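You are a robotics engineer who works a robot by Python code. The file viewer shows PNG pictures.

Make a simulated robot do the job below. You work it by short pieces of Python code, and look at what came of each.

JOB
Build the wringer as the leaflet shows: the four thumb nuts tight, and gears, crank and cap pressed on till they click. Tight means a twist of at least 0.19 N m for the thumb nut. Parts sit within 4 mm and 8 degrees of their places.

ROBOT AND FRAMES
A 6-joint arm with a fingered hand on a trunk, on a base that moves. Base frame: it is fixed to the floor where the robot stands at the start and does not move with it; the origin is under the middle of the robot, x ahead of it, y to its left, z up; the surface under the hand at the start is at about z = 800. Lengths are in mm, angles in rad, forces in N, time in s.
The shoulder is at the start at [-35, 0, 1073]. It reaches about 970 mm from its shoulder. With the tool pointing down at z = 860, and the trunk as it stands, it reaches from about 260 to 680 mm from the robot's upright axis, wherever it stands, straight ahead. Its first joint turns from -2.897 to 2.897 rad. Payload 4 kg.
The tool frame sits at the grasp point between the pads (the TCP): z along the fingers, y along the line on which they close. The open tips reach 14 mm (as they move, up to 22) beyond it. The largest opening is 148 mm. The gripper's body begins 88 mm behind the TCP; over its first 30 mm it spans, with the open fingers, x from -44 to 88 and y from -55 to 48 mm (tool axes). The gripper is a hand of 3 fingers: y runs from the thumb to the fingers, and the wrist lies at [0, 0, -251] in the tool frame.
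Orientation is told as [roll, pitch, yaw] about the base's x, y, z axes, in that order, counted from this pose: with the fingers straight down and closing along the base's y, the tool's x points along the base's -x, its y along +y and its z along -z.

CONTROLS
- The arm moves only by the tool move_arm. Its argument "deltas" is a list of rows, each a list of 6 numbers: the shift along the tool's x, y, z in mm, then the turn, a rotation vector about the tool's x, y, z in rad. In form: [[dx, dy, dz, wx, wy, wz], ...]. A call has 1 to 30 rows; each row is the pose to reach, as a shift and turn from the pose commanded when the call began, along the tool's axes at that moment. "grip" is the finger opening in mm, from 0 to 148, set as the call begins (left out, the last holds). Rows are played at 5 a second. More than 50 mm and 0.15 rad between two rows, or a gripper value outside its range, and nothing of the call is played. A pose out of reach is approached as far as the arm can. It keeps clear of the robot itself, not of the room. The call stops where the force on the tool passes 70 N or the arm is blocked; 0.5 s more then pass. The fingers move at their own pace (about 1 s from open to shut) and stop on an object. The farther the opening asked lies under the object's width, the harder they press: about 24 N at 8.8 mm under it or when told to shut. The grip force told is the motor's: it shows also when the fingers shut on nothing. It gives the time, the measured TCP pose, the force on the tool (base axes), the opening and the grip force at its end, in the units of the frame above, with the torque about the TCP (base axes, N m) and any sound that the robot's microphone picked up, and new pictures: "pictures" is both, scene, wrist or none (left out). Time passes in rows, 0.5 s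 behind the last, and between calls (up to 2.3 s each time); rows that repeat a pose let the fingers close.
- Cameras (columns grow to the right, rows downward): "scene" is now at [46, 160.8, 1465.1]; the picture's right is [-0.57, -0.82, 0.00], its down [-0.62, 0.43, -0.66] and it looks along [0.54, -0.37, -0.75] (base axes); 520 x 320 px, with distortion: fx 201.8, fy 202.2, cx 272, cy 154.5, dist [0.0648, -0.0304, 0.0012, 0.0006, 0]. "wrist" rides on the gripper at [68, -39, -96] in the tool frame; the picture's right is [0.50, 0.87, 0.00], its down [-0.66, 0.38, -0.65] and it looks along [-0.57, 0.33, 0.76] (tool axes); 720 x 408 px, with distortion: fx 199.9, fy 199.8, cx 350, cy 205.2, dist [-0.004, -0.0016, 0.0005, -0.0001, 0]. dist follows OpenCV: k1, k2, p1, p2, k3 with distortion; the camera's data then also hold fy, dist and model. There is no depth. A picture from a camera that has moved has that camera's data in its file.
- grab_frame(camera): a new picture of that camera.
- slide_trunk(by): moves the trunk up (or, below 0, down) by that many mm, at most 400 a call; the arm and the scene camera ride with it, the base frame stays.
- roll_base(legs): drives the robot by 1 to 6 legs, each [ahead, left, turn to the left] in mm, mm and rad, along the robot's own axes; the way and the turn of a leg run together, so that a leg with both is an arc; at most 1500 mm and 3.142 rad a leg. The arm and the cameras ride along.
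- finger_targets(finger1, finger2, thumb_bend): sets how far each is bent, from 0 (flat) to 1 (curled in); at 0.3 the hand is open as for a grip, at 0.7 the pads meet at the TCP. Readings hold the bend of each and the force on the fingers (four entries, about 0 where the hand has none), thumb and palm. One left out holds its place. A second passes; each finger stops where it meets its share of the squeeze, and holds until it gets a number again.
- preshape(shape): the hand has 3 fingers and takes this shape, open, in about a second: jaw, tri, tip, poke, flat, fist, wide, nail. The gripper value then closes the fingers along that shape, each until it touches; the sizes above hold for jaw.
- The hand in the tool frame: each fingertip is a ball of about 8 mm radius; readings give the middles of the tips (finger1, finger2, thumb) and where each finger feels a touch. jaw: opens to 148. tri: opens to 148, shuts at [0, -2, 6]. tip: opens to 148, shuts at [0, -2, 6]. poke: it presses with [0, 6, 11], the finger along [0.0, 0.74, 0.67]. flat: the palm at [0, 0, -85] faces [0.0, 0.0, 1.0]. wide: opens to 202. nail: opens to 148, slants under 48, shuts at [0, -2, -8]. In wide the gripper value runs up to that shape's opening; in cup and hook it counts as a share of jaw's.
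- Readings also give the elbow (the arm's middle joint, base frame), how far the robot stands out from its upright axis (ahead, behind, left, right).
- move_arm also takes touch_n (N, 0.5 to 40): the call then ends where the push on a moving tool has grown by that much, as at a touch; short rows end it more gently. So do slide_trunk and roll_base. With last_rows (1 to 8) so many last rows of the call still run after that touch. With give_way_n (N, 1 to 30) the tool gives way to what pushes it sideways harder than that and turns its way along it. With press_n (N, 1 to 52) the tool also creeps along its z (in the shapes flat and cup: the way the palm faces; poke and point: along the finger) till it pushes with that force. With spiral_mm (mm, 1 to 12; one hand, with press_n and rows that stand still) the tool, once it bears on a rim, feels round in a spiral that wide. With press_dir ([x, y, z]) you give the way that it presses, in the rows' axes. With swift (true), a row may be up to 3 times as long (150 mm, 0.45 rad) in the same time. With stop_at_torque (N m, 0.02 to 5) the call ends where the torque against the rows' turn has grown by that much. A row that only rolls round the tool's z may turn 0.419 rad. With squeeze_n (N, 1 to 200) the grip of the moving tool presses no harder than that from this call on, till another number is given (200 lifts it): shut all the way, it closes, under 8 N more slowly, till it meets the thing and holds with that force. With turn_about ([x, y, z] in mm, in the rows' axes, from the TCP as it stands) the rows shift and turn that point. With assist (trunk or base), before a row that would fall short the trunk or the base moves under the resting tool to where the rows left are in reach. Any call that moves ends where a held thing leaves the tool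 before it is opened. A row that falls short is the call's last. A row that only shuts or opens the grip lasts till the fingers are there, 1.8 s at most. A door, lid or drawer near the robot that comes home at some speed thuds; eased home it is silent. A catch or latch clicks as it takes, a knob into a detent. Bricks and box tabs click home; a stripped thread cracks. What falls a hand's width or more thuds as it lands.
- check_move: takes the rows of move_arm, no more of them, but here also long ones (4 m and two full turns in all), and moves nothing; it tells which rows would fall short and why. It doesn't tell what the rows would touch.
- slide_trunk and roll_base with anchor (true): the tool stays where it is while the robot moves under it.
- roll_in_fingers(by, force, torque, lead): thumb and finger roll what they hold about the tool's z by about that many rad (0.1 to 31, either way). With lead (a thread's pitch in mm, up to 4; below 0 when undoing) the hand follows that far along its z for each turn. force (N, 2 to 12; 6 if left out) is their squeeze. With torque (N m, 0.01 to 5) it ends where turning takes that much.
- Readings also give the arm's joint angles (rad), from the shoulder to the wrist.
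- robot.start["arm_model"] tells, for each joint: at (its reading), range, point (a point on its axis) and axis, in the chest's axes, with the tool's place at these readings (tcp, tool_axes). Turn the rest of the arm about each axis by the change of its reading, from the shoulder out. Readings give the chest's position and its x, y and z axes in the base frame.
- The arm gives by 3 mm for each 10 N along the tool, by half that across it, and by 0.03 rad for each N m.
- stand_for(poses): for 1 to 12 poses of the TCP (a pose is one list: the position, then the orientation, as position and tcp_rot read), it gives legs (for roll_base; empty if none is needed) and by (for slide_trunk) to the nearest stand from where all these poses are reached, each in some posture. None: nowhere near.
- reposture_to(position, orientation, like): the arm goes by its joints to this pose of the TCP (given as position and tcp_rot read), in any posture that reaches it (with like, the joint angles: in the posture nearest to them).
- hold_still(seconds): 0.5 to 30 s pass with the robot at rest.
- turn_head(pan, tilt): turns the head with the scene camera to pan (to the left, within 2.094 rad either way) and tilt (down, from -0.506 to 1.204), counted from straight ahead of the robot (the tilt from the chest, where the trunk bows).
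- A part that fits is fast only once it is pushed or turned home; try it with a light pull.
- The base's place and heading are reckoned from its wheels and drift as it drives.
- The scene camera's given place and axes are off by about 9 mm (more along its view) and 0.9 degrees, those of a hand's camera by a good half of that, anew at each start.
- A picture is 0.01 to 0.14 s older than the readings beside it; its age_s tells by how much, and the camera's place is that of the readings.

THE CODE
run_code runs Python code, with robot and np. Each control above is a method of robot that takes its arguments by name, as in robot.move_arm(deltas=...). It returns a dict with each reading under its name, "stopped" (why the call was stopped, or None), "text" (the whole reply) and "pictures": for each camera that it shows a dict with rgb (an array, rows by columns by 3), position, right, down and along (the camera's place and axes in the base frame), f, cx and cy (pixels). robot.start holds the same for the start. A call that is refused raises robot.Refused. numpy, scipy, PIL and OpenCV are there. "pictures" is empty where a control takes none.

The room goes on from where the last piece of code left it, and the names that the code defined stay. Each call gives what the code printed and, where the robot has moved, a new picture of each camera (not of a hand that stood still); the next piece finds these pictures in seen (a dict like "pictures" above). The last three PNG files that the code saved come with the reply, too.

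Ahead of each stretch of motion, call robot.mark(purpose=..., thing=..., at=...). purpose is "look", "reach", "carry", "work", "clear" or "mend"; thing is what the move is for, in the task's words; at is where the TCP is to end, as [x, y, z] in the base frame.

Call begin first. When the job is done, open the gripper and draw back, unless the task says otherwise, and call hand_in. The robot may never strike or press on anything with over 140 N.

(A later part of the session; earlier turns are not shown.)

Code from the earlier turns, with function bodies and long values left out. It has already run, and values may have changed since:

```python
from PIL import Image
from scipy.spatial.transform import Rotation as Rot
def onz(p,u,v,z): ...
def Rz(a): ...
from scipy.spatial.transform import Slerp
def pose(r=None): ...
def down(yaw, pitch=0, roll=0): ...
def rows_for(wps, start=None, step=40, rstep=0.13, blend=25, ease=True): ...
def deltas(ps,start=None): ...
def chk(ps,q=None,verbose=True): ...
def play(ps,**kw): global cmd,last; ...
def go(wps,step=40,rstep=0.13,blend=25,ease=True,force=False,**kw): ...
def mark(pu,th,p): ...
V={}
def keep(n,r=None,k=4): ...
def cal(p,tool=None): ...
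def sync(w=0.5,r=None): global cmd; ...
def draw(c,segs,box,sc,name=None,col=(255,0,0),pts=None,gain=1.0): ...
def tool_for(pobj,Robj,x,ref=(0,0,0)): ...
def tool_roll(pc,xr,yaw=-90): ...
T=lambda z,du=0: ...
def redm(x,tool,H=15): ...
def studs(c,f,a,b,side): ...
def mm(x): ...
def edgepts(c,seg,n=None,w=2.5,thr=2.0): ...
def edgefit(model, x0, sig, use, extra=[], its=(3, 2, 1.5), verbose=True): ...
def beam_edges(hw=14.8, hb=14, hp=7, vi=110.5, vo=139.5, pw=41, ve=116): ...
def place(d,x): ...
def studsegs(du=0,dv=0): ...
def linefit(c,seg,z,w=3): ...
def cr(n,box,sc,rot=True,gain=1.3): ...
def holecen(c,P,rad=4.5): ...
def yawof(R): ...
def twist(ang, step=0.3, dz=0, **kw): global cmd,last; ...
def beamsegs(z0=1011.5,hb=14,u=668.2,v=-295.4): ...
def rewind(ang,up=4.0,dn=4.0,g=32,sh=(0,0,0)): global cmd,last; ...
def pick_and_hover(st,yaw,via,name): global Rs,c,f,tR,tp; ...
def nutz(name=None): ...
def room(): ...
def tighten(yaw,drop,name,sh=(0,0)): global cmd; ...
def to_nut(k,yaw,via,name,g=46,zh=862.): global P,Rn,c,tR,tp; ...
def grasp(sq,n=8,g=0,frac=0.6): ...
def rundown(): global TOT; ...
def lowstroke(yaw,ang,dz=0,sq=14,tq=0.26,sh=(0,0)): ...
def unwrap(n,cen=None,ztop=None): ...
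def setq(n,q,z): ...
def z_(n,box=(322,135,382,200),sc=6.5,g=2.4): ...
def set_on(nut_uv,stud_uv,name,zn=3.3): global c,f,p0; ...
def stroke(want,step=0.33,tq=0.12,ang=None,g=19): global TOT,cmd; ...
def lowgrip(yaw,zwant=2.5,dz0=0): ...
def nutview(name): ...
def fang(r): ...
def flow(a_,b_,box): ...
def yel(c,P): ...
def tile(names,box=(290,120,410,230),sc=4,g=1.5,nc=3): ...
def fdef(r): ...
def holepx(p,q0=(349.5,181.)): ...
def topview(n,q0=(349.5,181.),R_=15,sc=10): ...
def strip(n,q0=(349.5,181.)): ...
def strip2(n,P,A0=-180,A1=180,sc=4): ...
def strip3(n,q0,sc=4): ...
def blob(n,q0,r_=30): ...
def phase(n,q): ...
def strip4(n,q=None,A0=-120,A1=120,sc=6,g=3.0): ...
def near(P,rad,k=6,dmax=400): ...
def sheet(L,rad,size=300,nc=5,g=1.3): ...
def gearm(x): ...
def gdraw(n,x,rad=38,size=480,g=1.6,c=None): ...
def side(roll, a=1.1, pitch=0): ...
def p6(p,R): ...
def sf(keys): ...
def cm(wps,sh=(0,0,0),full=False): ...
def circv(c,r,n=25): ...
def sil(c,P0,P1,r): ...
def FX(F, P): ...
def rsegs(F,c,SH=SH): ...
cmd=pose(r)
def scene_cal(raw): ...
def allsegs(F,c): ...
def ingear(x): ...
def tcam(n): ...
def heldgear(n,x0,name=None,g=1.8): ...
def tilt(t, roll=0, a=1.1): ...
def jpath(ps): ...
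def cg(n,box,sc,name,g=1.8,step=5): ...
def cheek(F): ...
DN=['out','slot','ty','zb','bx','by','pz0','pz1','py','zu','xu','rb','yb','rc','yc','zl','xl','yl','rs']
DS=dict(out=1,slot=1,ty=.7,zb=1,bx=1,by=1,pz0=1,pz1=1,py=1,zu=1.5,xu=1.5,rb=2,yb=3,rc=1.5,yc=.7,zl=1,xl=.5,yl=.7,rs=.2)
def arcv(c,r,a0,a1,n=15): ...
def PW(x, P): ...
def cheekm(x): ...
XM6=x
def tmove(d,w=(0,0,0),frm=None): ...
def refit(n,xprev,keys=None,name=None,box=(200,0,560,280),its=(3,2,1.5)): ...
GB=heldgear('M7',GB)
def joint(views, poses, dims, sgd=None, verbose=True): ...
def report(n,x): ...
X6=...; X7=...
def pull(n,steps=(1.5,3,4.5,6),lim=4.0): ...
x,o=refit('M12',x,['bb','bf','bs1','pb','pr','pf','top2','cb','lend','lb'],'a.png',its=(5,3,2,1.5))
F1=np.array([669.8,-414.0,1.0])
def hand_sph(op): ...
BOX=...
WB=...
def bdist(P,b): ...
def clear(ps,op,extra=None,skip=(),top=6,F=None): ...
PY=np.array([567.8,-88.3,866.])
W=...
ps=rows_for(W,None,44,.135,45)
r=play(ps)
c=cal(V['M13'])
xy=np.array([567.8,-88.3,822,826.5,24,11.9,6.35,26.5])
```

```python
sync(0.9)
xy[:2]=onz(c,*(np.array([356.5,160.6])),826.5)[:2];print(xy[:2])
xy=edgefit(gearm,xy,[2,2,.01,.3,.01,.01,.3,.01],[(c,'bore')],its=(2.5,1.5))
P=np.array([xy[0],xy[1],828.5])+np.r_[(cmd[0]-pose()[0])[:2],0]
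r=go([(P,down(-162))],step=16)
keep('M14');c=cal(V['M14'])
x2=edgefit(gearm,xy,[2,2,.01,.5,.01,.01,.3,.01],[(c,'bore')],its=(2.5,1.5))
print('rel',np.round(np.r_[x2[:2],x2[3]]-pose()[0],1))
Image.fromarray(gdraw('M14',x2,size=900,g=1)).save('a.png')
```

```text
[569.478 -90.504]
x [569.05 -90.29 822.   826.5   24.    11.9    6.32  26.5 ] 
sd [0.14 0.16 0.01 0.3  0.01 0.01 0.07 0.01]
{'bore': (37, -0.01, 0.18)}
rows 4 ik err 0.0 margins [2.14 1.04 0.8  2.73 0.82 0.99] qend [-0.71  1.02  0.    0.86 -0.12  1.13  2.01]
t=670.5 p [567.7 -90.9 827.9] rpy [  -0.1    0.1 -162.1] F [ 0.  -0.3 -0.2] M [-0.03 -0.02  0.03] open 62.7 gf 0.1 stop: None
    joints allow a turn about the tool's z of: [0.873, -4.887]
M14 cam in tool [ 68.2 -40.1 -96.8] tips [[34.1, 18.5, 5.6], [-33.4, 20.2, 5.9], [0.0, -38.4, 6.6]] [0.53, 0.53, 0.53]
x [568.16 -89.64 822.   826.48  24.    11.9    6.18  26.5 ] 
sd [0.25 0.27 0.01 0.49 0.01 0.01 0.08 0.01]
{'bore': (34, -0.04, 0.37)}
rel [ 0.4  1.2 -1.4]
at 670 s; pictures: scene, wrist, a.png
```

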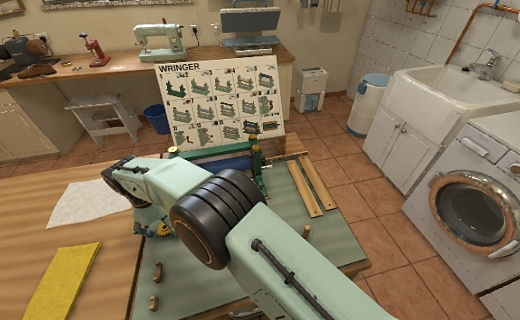

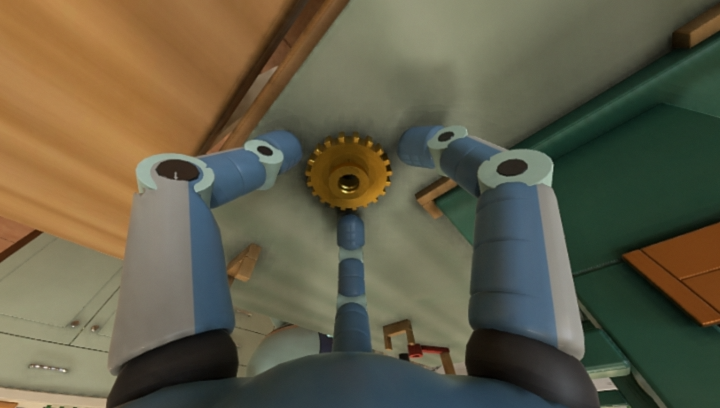

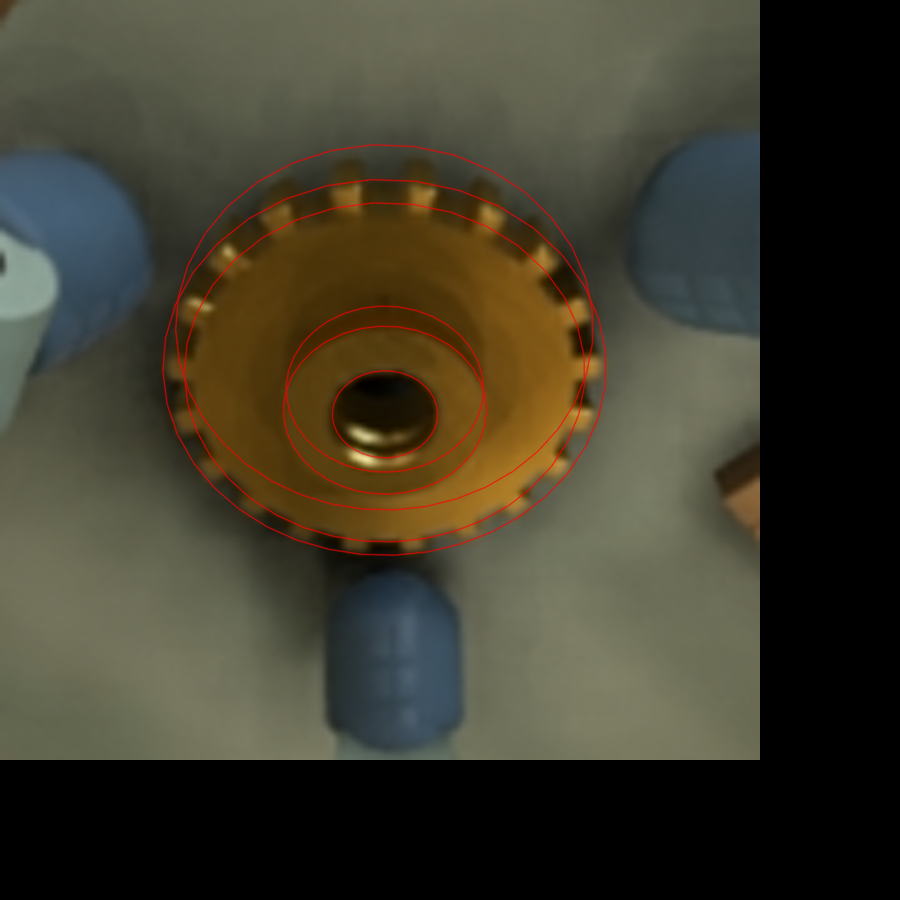

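```python
pc,Rc=cmd
r=play([(pc+[0.3,0.9,-1.2],Rc)]*3,press_n=3);print(r['finger forces'])
r=play([cmd]*6,grip=0,squeeze_n=12,press_n=3);print(r['fingertips'],r['finger forces'],fdef(r))
if min(np.array(r['finger forces'])[[0,1,4]])>5:
    mark('carry','yellow gear',FX(F1,(0,-35,899)))
    pc,Rc=cmd
    r=play([(pc+[-dz*.15,0,dz],down(-162)) for dz in(6,16,30)]);print(r['fingertips'],r['finger forces'],fdef(r));sync(0.8)
keep('M15');c=tcam('M15')
GY=edgefit(ingear,[0,0,-.4,0,0],[2,2,.5,.3,.3],[(c,'bore'),(c,'root')],its=(3,2,1.5))
draw(c,list(ingear(GY).values()),(290,115,410,225),8,'a.png',gain=1.2);
```

```text
t=671.3 p [568.3 -88.2 826.5] rpy [   0.1    0.2 -162.1] F [ 0.5 -0.5  3.2] M [-0.08  0.    0.03] open 63.0 gf 0.0 stop: None
    mean force: [-0.03, -0.25, 3.35]
    touch: [[32.9, 20.7, 14.7], [-34.5, 18.9, 14.9], -]
    joints allow a turn about the tool's z of: [0.873, -4.887]
[1.4, 2.2, 0.0, 0.0, 0.0, 0.0]
t=674.3 p [568.  -88.3 825.8] rpy [  -0.1    0.2 -162.2] F [-0.1 -0.8  2.9] M [ 0.05 -0.04  0.  ] open 45.3 gf 11.7 stop: None
    mean force: [-0.06, -0.03, 2.57]
    touch: [[20.2, 11.0, 5.7], [-22.7, 13.1, 4.7], [0.2, -23.0, 5.3]]
    joints allow a turn about the tool's z of: [0.873, -4.887]
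[[24.4, 15.5, 5.0], [-28.4, 16.7, 4.9], [-0.2, -26.7, 4.4]] [11.5, 7.9, 0.0, 0.0, 10.8, 0.0] [ 1.2 -0.3 -0.2]
t=675.4 p [565.6 -89.8 854.6] rpy [  -0.1    0.2 -162.1] F [ 0.5  0.2 -2.1] M [-0.02 -0.   -0.01] open 45.4 gf 12.2 stop: None
    touch: [[19.9, 12.1, 5.0], [-23.0, 12.6, 5.1], [-0.1, -21.8, 4.9]]
    joints allow a turn about the tool's z of: [0.873, -4.887]
[[23.5, 13.6, 5.6], [-26.5, 16.8, 5.8], [-0.2, -26.7, 4.4]] [10.4, 7.6, 0.1, 0.0, 10.2, 0.0] [ 0.  -1.3 -0.2]
M15 cam in tool [ 66.9 -39.4 -94.8] tips [[23.5, 13.6, 5.6], [-26.5, 16.8, 5.8], [-0.2, -26.7, 4.4]] [0.59, 0.58, 0.59]
x [ 1.05  0.05 -3.77  0.03  0.32] 
sd [0.11 0.1  0.   0.28 0.41]
{'bore': (36, 0.33, 0.38), 'root': (19, -0.47, 0.73)}
at 675 s; pictures: scene, wrist, a.png
```

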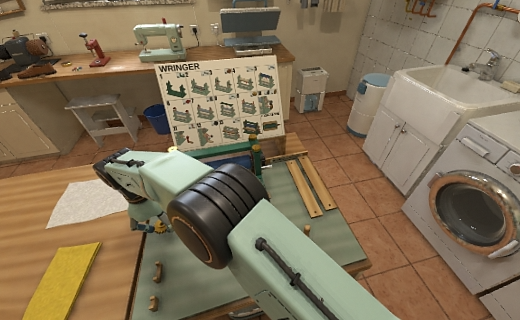

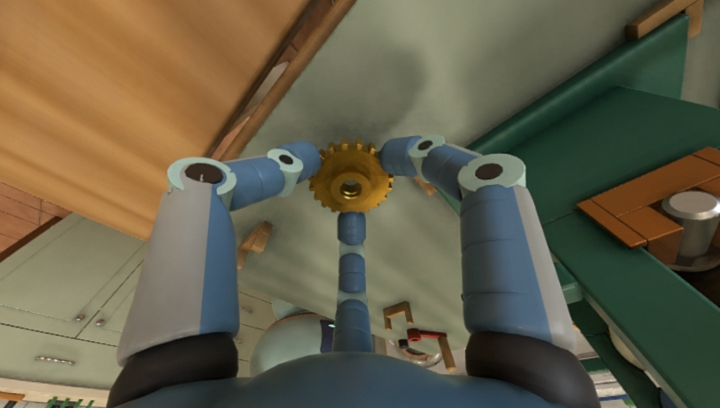

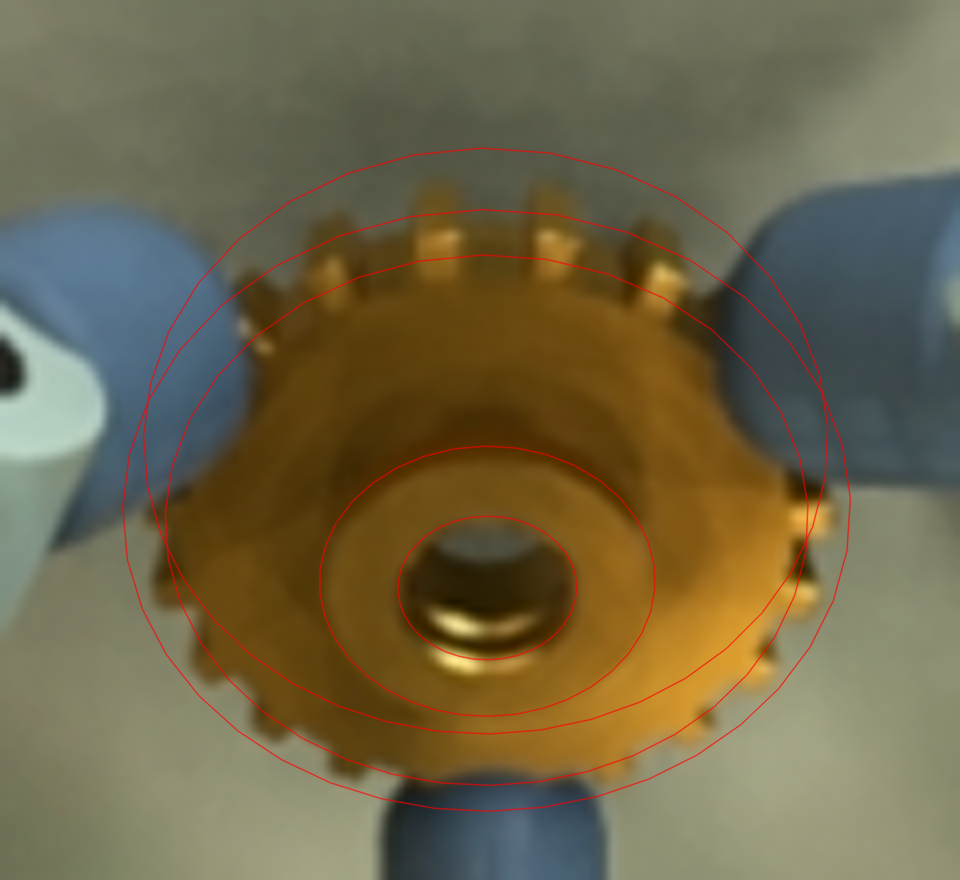

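```python
BOX['gearU']=(-26,26,-35,-20,922,975)
def disc(z0,z1,r,c=(0,0)):
    return np.array([(c[0]+(r-5)*np.cos(a_),c[1]+(r-5)*np.sin(a_),(z0+z1)/2,5) for a_ in np.arange(0,6.28,.5)])
GY=np.array([-1.9,1.8,0,0,0.])
LW=np.array([670.8,-476.0,899.3]);AXS=Rz(np.radians(1.0))@np.array([0,1.,0])
Rl=side(-60,1.0);Ppre=LW-Rl@np.array([GY[0],GY[1],13.7+44])
W=[(np.array([510,-120,900.]),down(-162)),(np.array([485,-420,925.]),tilt(10,-35)),(np.array([590,-545,925.]),tilt(60,-52)),(Ppre+[-6,-8,3],tilt(88,-60)),(Ppre,Rl)]
ps=rows_for(W,None,44,.135,45);chk(ps);jpath(ps);clear(ps,46,disc(4,14,27));print(robot.check_move(deltas=deltas(ps))['text'])
```

```text
rows 21 ik err 0.0 margins [2.12 0.74 0.6  1.47 0.09 0.96] qend [ 0.36  1.32  0.    0.7   1.39  1.92 -0.13]
max joint step [0.11 0.15 0.   0.22 0.19 0.14 0.29] min [-0.74  0.26  0.    0.7  -0.13  0.72 -0.25] max [0.4  1.32 0.   1.96 1.39 1.92 2.05]
clearance: ['boards 13 (row 20, [-48.  28. -49.])', 'brL 17 (row 2, [ 40.  23. -28.])', 'mat 22 (row 20, [-48.  28. -49.])', 'pinFL 27 (row 2, [ 44.  25. -38.])', 'leaflet 28 (row 20, [ 48.  28. -49.])', 'cheekL 37 (row 1, [ 48.  28. -49.])']
every row is in reach
fingertips at the last pose, as now bent (base frame): [[820.0, -301.0, 915.0], [798.0, -308.0, 869.0], [775.0, -315.0, 915.0]]
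at 675 s; pictures: scene, wrist
```

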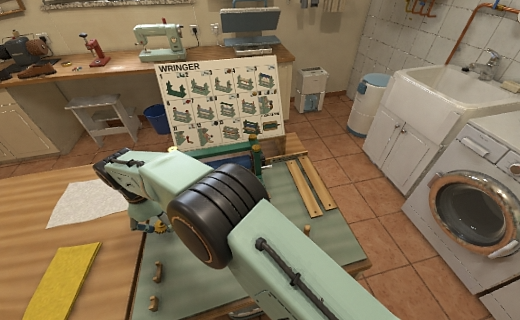

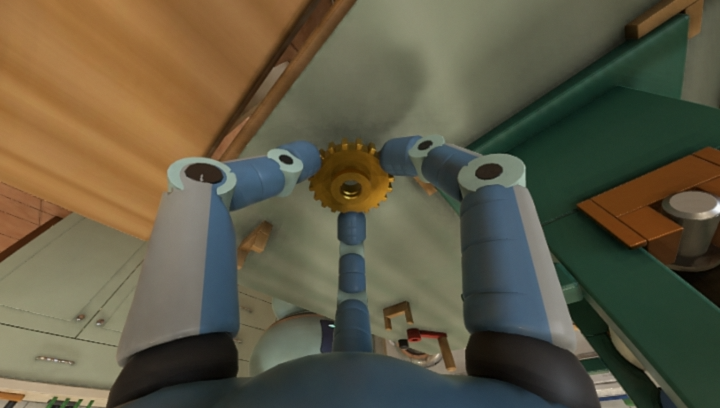

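```python
r=play(ps);print(r['fingertips'],r['finger forces'],fdef(r),r['joint angles'])
keep('M16',k=12);c=cal(V['M16'])
X=X7.copy();X[:6]=[669.8,-414.0,1.0,-.35,-.1,1.0]
draw(c,list(cheekm(X).values()),(190,0,510,260),4,'a.png',gain=1.3)
cg('M16',(295,110,405,220),10,'b.png',1.5)
```

```text
t=680.1 p [ 672.1 -532.5  900.1] rpy [ -89.5   59.6 -178.4] F [ 0.1  0.2 -1.1] M [ 0.02 -0.03  0.03] open 45.8 gf 12.3 stop: None
    touch: [[19.3, 12.4, 4.3], [-22.7, 13.2, 4.0], [-0.5, -21.9, 5.4]]
    joints allow a turn about the tool's z of: [2.967, -2.793]
[[23.5, 13.6, 5.6], [-27.0, 16.0, 3.7], [-0.2, -26.7, 4.4]] [9.2, 8.3, 0.0, 0.0, 9.3, 0.1] [ 0.  -0.4 -0.2] [0.361, 1.333, 0.0, 0.672, 1.389, 1.92, -0.11]
M16 cam in tool [ 69.  -39.6 -96.3] tips [[23.5, 13.6, 5.6], [-27.0, 16.0, 3.7], [-0.2, -26.7, 4.4]] [0.6, 0.58, 0.59]
at 680 s; pictures: scene, wrist, a.png, b.png
```

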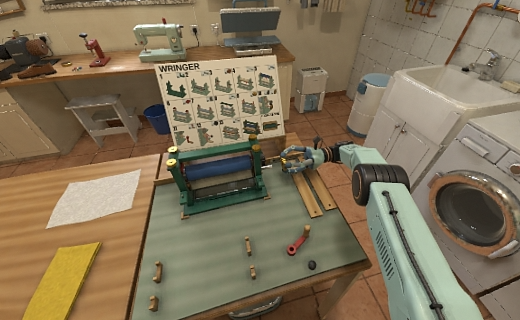

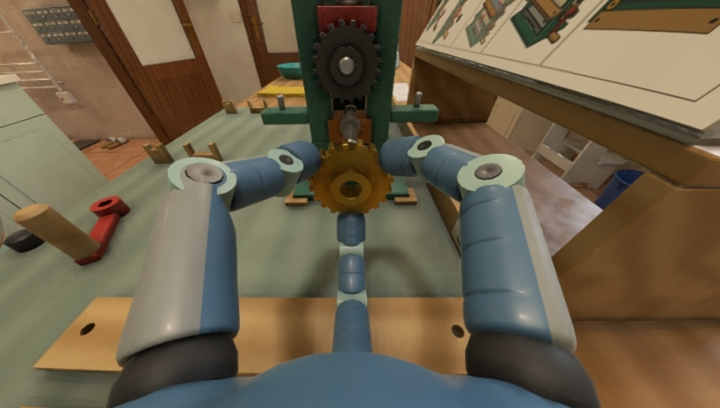

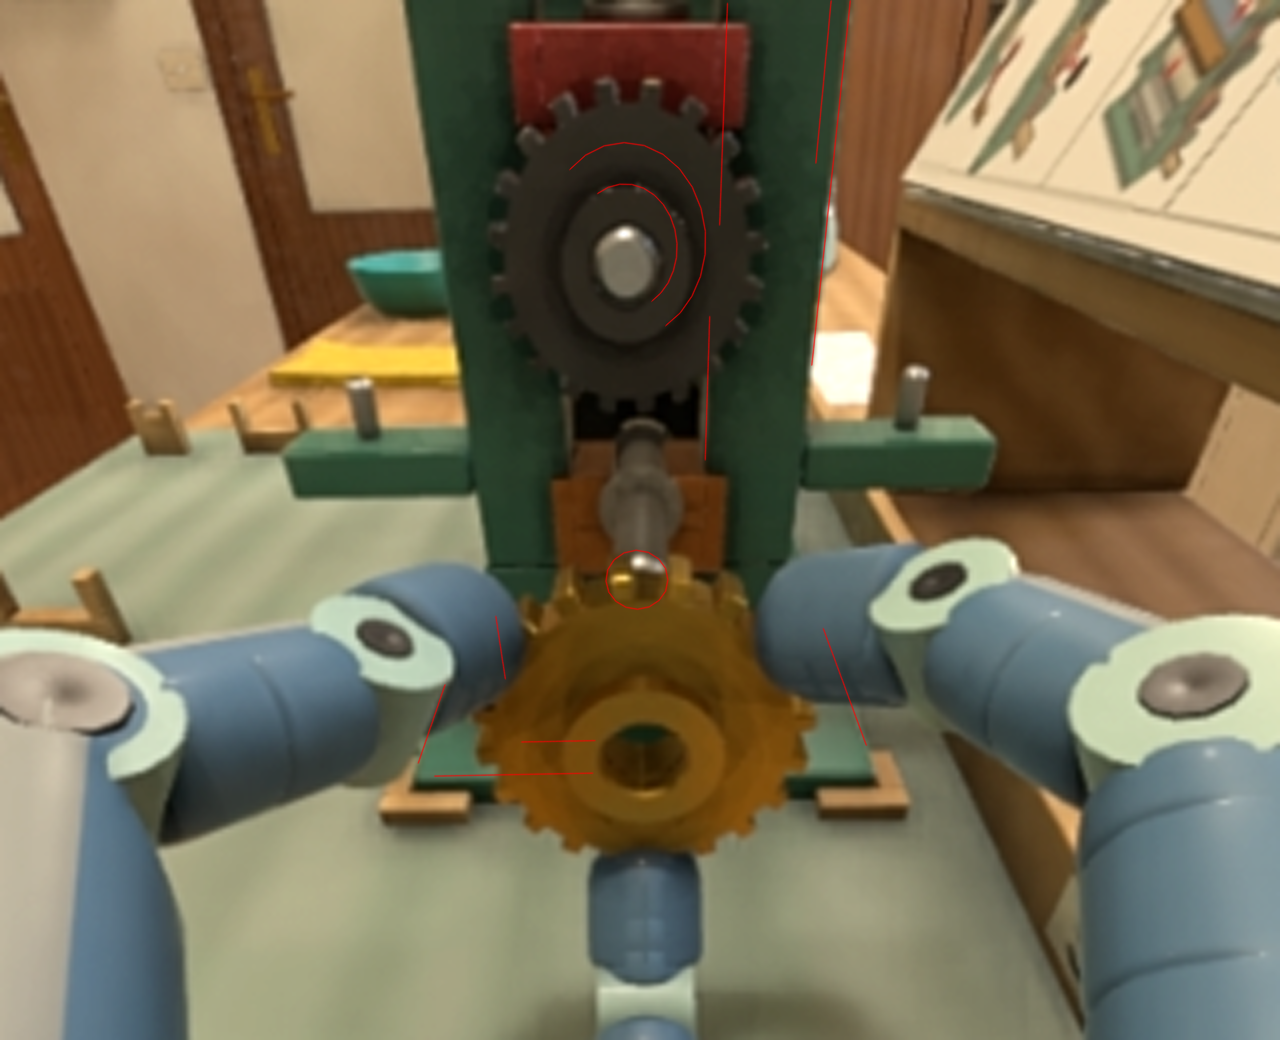

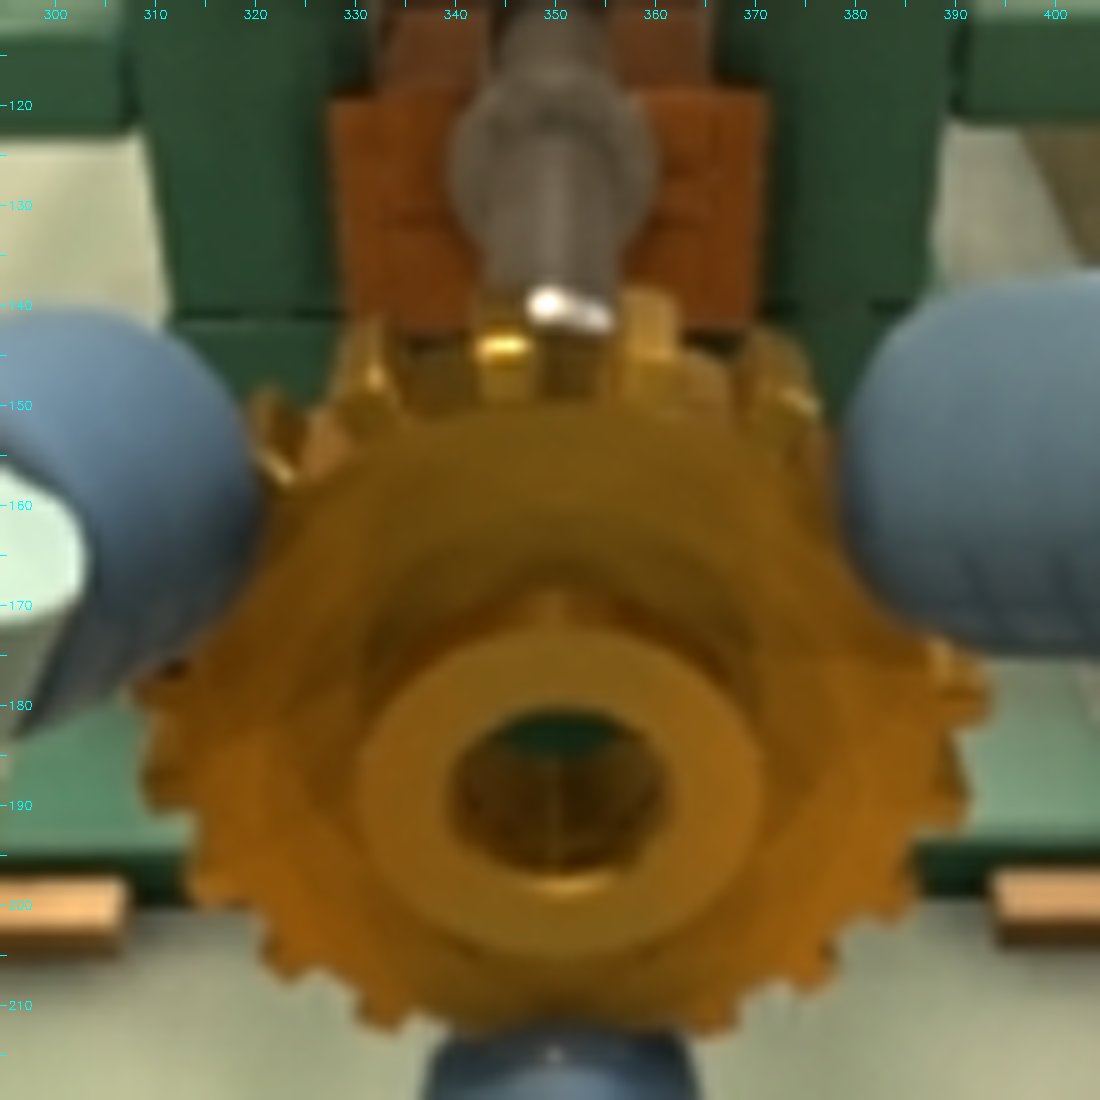

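```python
DN0=list(DN);cheekm0=cheekm
DN=DN0+['ylc','rlc','yg','px','pz','bz0','bz1','bxo']
DS.update(ylc=2,rlc=1,yg=2,px=.7,pz=1,bz0=3,bz1=2,bxo=3,yc=3,xu=.7,yb=4)
def cheekm(x):
    d=dict(zip(DN,x[6:]));m=cheekm0(x);o,s,t=d['out'],d['slot'],d['ty'];L=lambda a,b:np.array([a,b],float)
    e={'lcol':circv((d['xl'],d['ylc'],d['zl']),d['rlc'],19)[:-1],'lcolS':np.r_[arcv((d['xl'],d['ylc'],d['zl']),d['rlc'],-40,30,7)],'lcolT':arcv((d['xl'],d['ylc'],d['zl']),d['rlc'],150,220,7),
       'lcolB':arcv((d['xl'],d['ylc'],d['zl']),d['rlc'],-90,140,15),
       'ghub':circv((d['xu'],d['yg'],d['zu']),11.9,25),'ff3':L((-o,-t,915),(-o,-t,985)),'ff4':L((-o,-t,882),(-o,-t,897)),'bb4':L((o,-t,882),(o,-t,897)),'bb3':L((o,-t,925),(o,-t,985)),
       'pf2':L((-d['bx'],-22,d['zb']),(-d['bx'],-5,d['zb'])),'pb2':L((d['bx'],-22,d['zb']),(d['bx'],-5,d['zb'])),'pr2':L((-66,-d['by'],d['zb']),(-50,-d['by'],d['zb'])),'pr3':L((66,-d['by'],d['zb']),(50,-d['by'],d['zb'])),
       'brF':L((-80,-t,d['bz0']),(-45,-t,d['bz0'])),'brB':L((80,-t,d['bz0']),(45,-t,d['bz0']))}
    m.update({k:PW(x,v) for k,v in e.items()});return m
dims=np.r_[X7[6:],-20.5,10.2,-34.6,66.4,923,899,910,85];dims[DN.index('xu')]=0;dims[DN.index('yc')]=-20.5
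K7=['bb','bf','bs1','pb','pr','pf','top','top2','cb','lend','lb','lcolB','brB']
K6=list(cheekm0(XM6))+['brB']
K10=['bb','bf','bs1','pb','pr','pf','top2','cb','lend','lb','lcolB','ghub']
K16=['ff3','ff4','bb4','bb3','pf2','pb2','pr2','pr3','brF','brB','lcolS','lcolT','ghub']
p10=[669.8,-414.77,1.3,-0.28,0.15,1.02]
XS=joint([('M6',K6),('M7',K7),('M10',K10),('M16',K16)],[X6[:6],X7[:6],p10,X[:6]],dims)
print({k:float(v) for k,v in zip(DN,XS[0][6:].round(1))})
o=report('M16',XS[3]);report('M10',XS[2]);X16=XS[3]
m=cheekm(X16);draw(cal(V['M16']),[m[k] for k in K16+['lend']],(190,0,510,260),4,'a.png',gain=1.3)
m=cheekm(XS[2]);draw(cal(V['M10']),[m[k] for k in K10+['brB']],(200,0,560,280),4,'b.png',gain=1.5)
c=tcam('M16');GY=edgefit(ingear,[-1.9,1.8,0,0,0],[2,2,1,.3,.3],[(c,'bore'),(c,'hub')],its=(3,2,1.5))
draw(c,list(ingear(GY).values()),(290,115,410,225),8,'c.png',gain=1.5);
```

```text
x [ 670.84 -414.77    1.01   -0.26   -0.      0.99  670.08 -415.49    1.49   -0.23   -0.      1.06  670.11 -415.43    1.47   -0.07    0.21    1.04  669.88 -415.13   -0.35
   -0.55   -0.15    0.24   39.79   16.43    9.66  822.53   67.95   26.32 1011.92 1019.5    15.68  948.27   -0.51   16.17  -14.78   10.23  -19.39  898.87    0.63  -61.89
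    6.15  -19.71   10.28  -34.15   66.4   923.    898.92  910.     85.  ] 
sd [0.22 0.67 0.55 0.18 0.05 0.04 0.21 0.51 0.56 0.15 0.04 0.04 0.21 0.47 0.56 0.14 0.04 0.03 0.07 0.75 0.56 0.24 0.09 0.26 0.15 0.11 0.17 0.67 0.24 0.25 0.6  0.63 1.08
 0.56 0.18 0.17 0.96 0.21 1.   0.61 0.17 0.36 0.08 0.47 0.12 0.42 0.7  1.   0.55 2.   3.  ]
{'0bb': (37, 0.05, 0.23), '0bf': (19, 0.25, 0.35), '0bs1': (8, 0.07, 0.07), '0bs2': (11, -0.07, 0.34), '0ff1': (5, -0.04, 0.2), '0ff2': (6, 0.29, 0.19), '0cb': (7, -0.13, 0.14), '0pf': (9, 0.02, 0.12), '0pr': (15, 0.05, 0.17), '0pb': (17, 0.0, 0.23), '0top': (12, -0.11, 0.43), '0top2': (34, 0.08, 0.17), '0bush': (15, 0.01, 0.23), '0col': (15, -0.02, 0.25), '0lend': (17, -0.08, 0.4), '0lb': (17, -0.12, 0.14), '0brB': (21, 0.05, 0.07), '1bb': (40, 0.08, 0.18), '1bf': (20, -0.03, 0.17), '1bs1': (11, 0.11, 0.08), '1pb': (26, 0.09, 0.25), '1pr': (16, -0.22, 0.39), '1pf': (12, -0.08, 0.17), '1top': (15, 0.02, 0.35), '1top2': (40, 0.0, 0.15), '1cb': (8, 0.17, 0.09), '1lend': (17, -0.14, 0.37), '1lb': (20, -0.13, 0.24), '1lcolB': (11, 0.05, 0.49), '1brB': (27, -0.05, 0.05), '2bb': (40, -0.01, 0.11), '2bf': (30, -0.01, 0.33), '2bs1': (11, -0.11, 0.16), '2pb': (30, -0.11, 0.37), '2pr': (14, 0.14, 0.35), '2pf': (13, -0.01, 0.21), '2top2': (39, -0.08, 0.29), '2cb': (8, 0.15, 0.72), '2lend': (16, 0.22, 0.51), '2lb': (20, 0.09, 0.23), '2lcolB': (12, 0.17, 0.55), '2ghub': (25, 0.05, 0.17), '3ff3': (39, 0.03, 0.21), '3ff4': (5, -0.1, 0.06), '3bb4': (5, -0.23, 0.17), '3bb3': (35, -0.04, 0.14), '3pf2': (3, -0.37, 0.45), '3pb2': (3, 0.69, 0.35), '3pr2': (5, 0.22, 0.05), '3pr3': (5, -0.02, 0.05), '3brF': (13, -0.15, 0.08), '3brB': (11, -0.16, 0.26), '3lcolS': (7, 0.08, 0.08), '3lcolT': (7, -0.54, 0.09), '3ghub': (25, 0.16, 0.25)}
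{'out': 39.8, 'slot': 16.4, 'ty': 9.7, 'zb': 822.5, 'bx': 67.9, 'by': 26.3, 'pz0': 1011.9, 'pz1': 1019.5, 'py': 15.7, 'zu': 948.3, 'xu': -0.5, 'rb': 16.2, 'yb': -14.8, 'rc': 10.2, 'yc': -19.4, 'zl': 898.9, 'xl': 0.6, 'yl': -61.9, 'rs': 6.2, 'ylc': -19.7, 'rlc': 10.3, 'yg': -34.1, 'px': 66.4, 'pz': 923.0, 'bz0': 898.9, 'bz1': 910.0, 'bxo': 85.0}
M16 U [ 669.4 -446.6  948.2] tool [ 41.4 -25.3  85.7]
M16 L [ 670.8 -477.2  899.1] tool [-0.7  0.2 55.3]
   pose [ 669.88 -415.13   -0.35   -0.55   -0.15    0.24] axis in tool [0.004 0.017 1.   ]
M10 U [ 670.3 -447.1  949.8] tool [-0.   0.2  1.5]
M10 L [ 671.8 -477.3  900.4] tool [  1.5  49.6 -28.7]
   pose [ 670.11 -415.43    1.47   -0.07    0.21    1.04] axis in tool [-0.    -0.001  1.   ]
x [-1.41  1.52 -1.06  0.01 -0.05] 
sd [0.28 0.17 0.44 0.   0.29]
{'bore': (37, 0.04, 0.37), 'hub': (37, -0.06, 0.22)}
at 680 s; pictures: a.png, b.png, c.png
```

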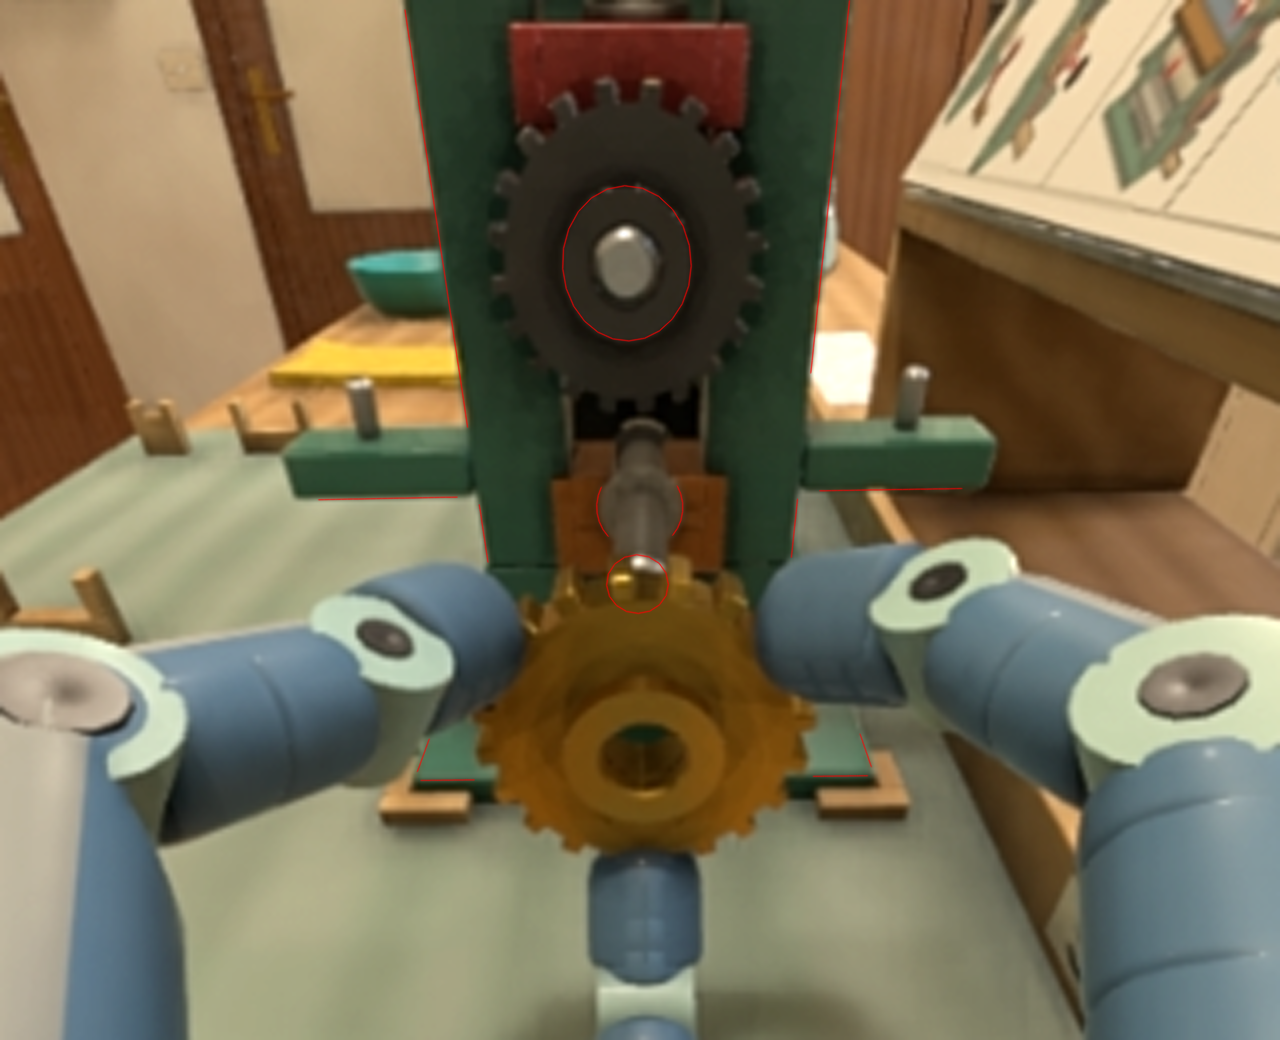

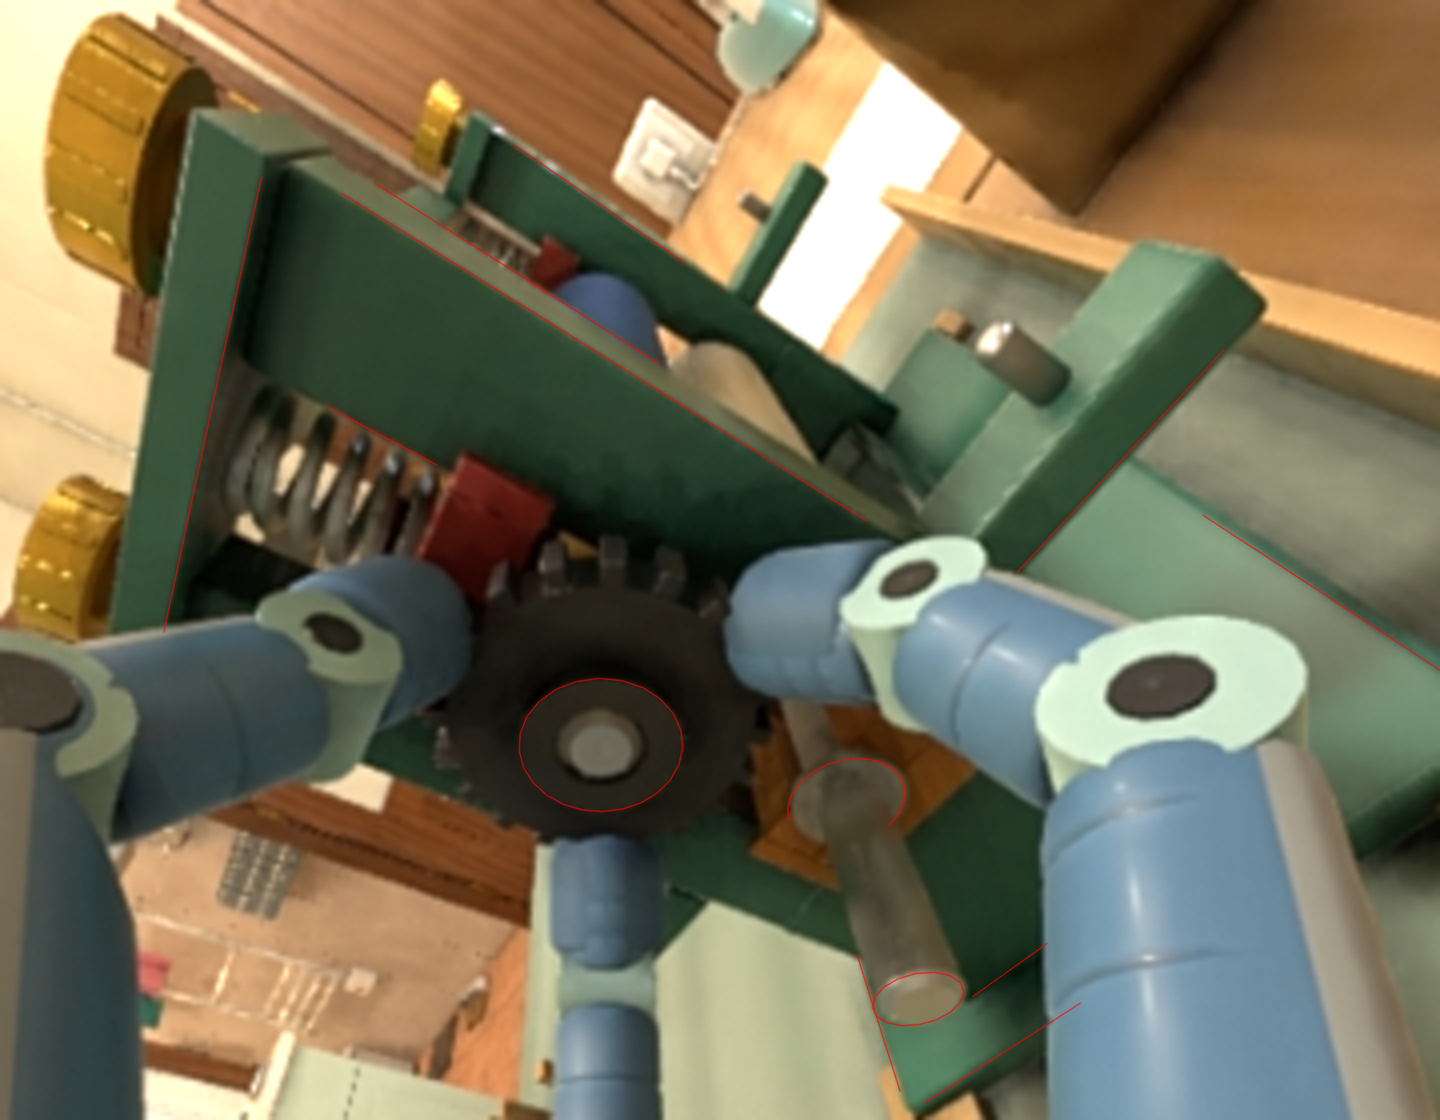

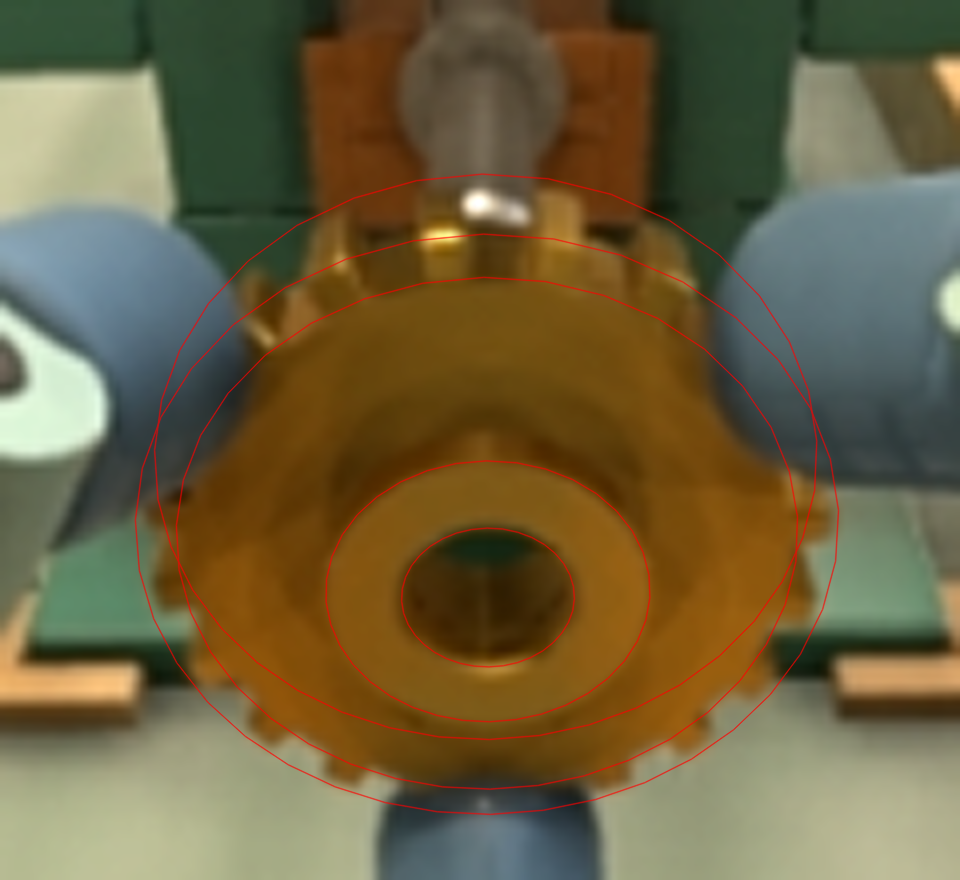

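```python
def refit2(n,xprev,keys,name=None,box=(190,0,510,260),its=(5,3,2,1.5),sg0=(3,3,3,.3,.3,.3)):
    c=cal(V[n]);sg=np.r_[sg0,np.full(len(DN),1e-3)]
    x=edgefit(cheekm,xprev,sg,[(c,k) for k in keys],its=its,verbose=False)
    m=cheekm(x)
    if name: draw(c,[m[k] for k in list(keys)+['lend']],box,4,name,gain=1.4)
    return x,report(n,x)
r=go([tmove((1.1,-1.0,38))],step=18);print(r['fingertips'],fdef(r))
keep('M17',k=8);c=tcam('M17');GY=edgefit(ingear,GY,[2,2,.5,.3,.3],[(c,'bore'),(c,'hub')],its=(3,2,1.5))
x=X16.copy();x[5]=0.9
x,o=refit2('M17',x,['ff3','bb3','pr2','pr3','brF','brB','ghub'],'a.png')
```

```text
rows 4 ik err 0.0 margins [2.51 0.75 0.69 1.47 0.1  2.81] qend [ 0.31  1.26  0.    0.84  1.39  1.86 -0.2 ]
t=681.2 p [ 670.6 -493.8  901.5] rpy [ -89.7   59.6 -178.6] F [-0.1 -0.9 -1.5] M [0.01 0.02 0.  ] open 45.8 gf 12.1 stop: None
    touch: [[20.2, 11.9, 4.9], [-23.2, 13.2, 4.0], [0.3, -22.3, 4.6]]
    joints allow a turn about the tool's z of: [3.142, -2.793]
[[23.5, 13.6, 5.6], [-27.0, 16.0, 3.7], [-0.2, -26.7, 4.4]] [ 0.  -0.4 -0.2]
M17 cam in tool [ 68.9 -40.7 -96.4] tips [[23.5, 13.6, 5.6], [-27.0, 16.0, 3.7], [-0.2, -26.7, 4.4]] [0.6, 0.58, 0.59]
x [-1.38  1.52 -1.12  0.02 -0.1 ] 
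sd [0.21 0.13 0.34 0.   0.29]
{'bore': (37, 0.08, 0.36), 'hub': (37, -0.06, 0.21)}
M17 U [ 669.3 -445.6  948.9] tool [ 40.8 -24.3  48.1]
M17 L [ 670.9 -476.   899.6] tool [-1.3  1.5 17.9]
   pose [ 669.58 -414.01    0.47   -0.22   -0.15    0.59] axis in tool [0.004 0.009 1.   ]
at 681 s; pictures: scene, wrist, a.png
```

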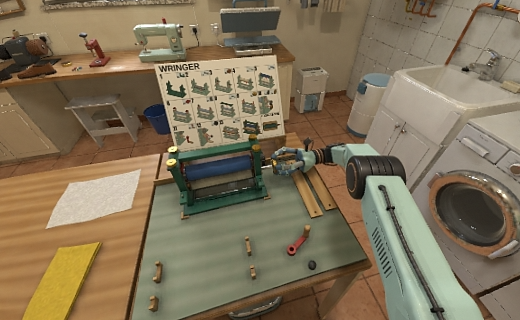

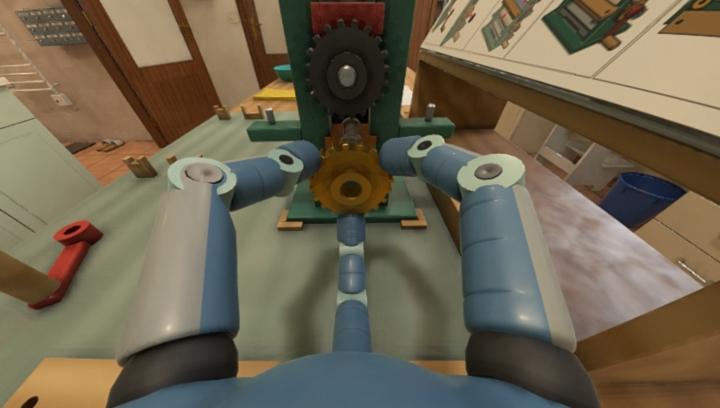

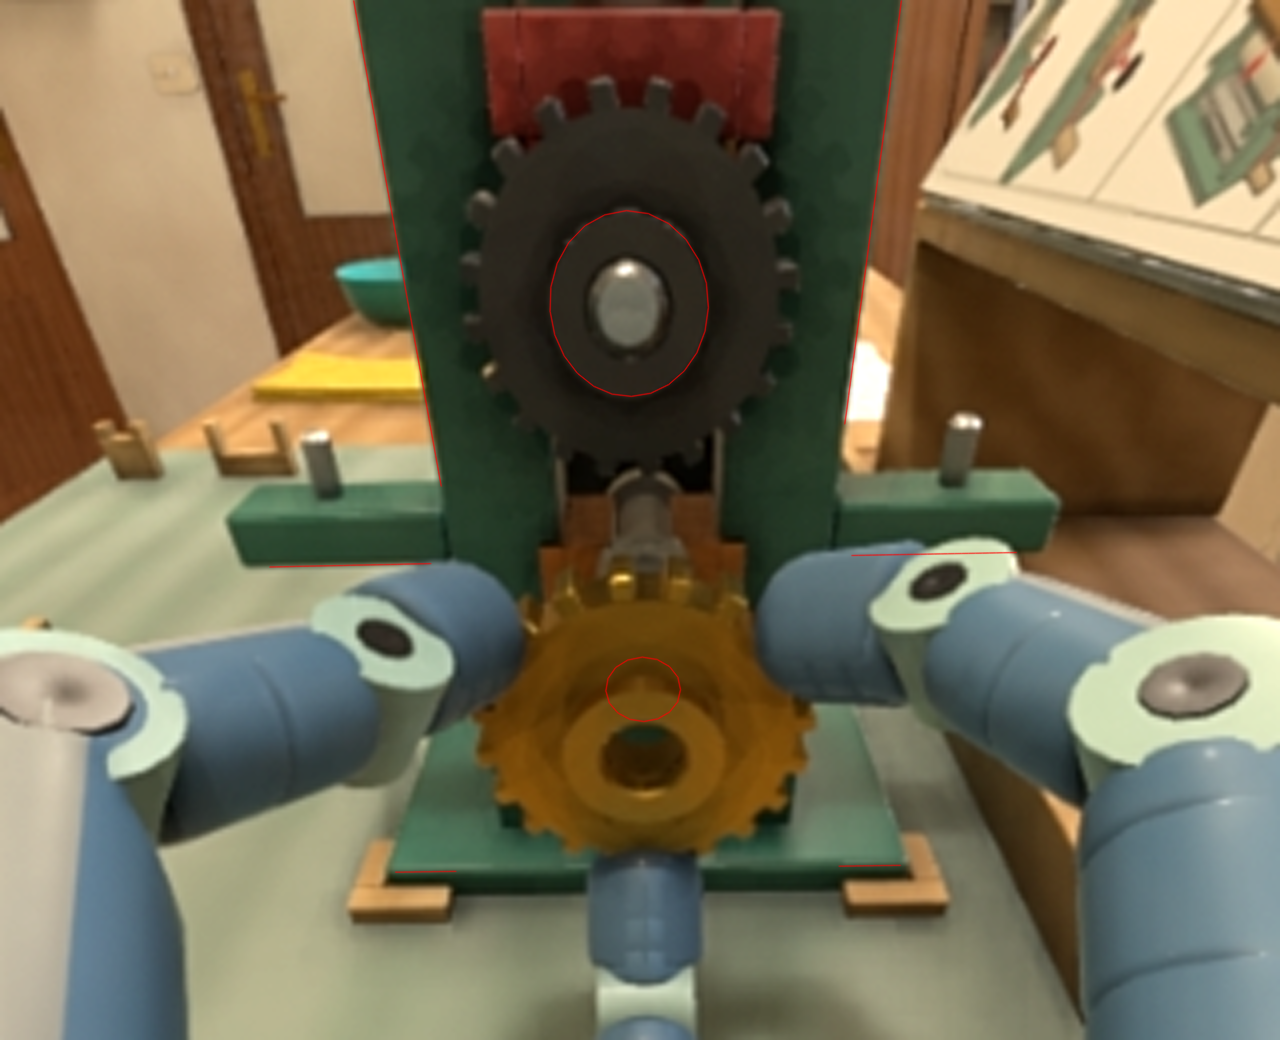

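```python
mark('work','yellow gear',cmd[0]+AXS*46)
P0=pose();c0=cmd
zs=np.r_[2,4,6,8,11,15,20,25,30,34,37]
r=play([tmove((0.002*z,0.004*z,z),frm=c0) for z in zs],touch_n=4)
print('advance',(P0[1].T@(pose()[0]-P0[0])).round(1),r['fingertips'],r['finger forces'])
keep('M18',k=6);c=tcam('M18');g=edgefit(ingear,GY,[2,2,.5,.3,.3],[(c,'hub')],its=(3,2,1.5))
x,o=refit2('M18',x,['ff3','bb3','pr2','pr3','ghub'],'a.png')
```

```text
t=683.7 p [ 670.8 -457.4  903.2] rpy [ -89.7   59.6 -178.6] F [ 1.  -1.5  1. ] M [ 0.04 -0.02 -0.01] open 45.5 gf 12.0 stop: None
    touch: [[19.0, 12.0, 5.8], [-23.5, 12.9, 3.9], [0.0, -22.0, 5.8]]
    joints allow a turn about the tool's z of: [3.142, -2.793]
advance [ 2.  -0.1 36.4] [[23.5, 13.6, 5.6], [-28.3, 16.4, 3.5], [-0.2, -26.7, 4.4]] [9.9, 7.3, 0.0, 0.0, 9.2, 0.2]
M18 cam in tool [ 66.7 -40.6 -96.5] tips [[23.5, 13.6, 5.6], [-28.3, 16.4, 3.5], [-0.2, -26.7, 4.4]] [0.6, 0.57, 0.59]
x [-1.82  1.66 -1.25 -0.03 -0.13] 
sd [0.24 0.17 0.4  0.29 0.29]
{'hub': (32, -0.03, 0.29)}
M18 U [ 669.9 -446.4  950.2] tool [ 40.2 -24.4  10.9]
M18 L [ 671.4 -478.3  901.9] tool [ -1.1   0.8 -20.9]
   pose [ 670.19 -415.68    0.84   -2.02   -0.14    0.44] axis in tool [-0.022  0.027  0.999]
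at 684 s; pictures: scene, wrist, a.png
```

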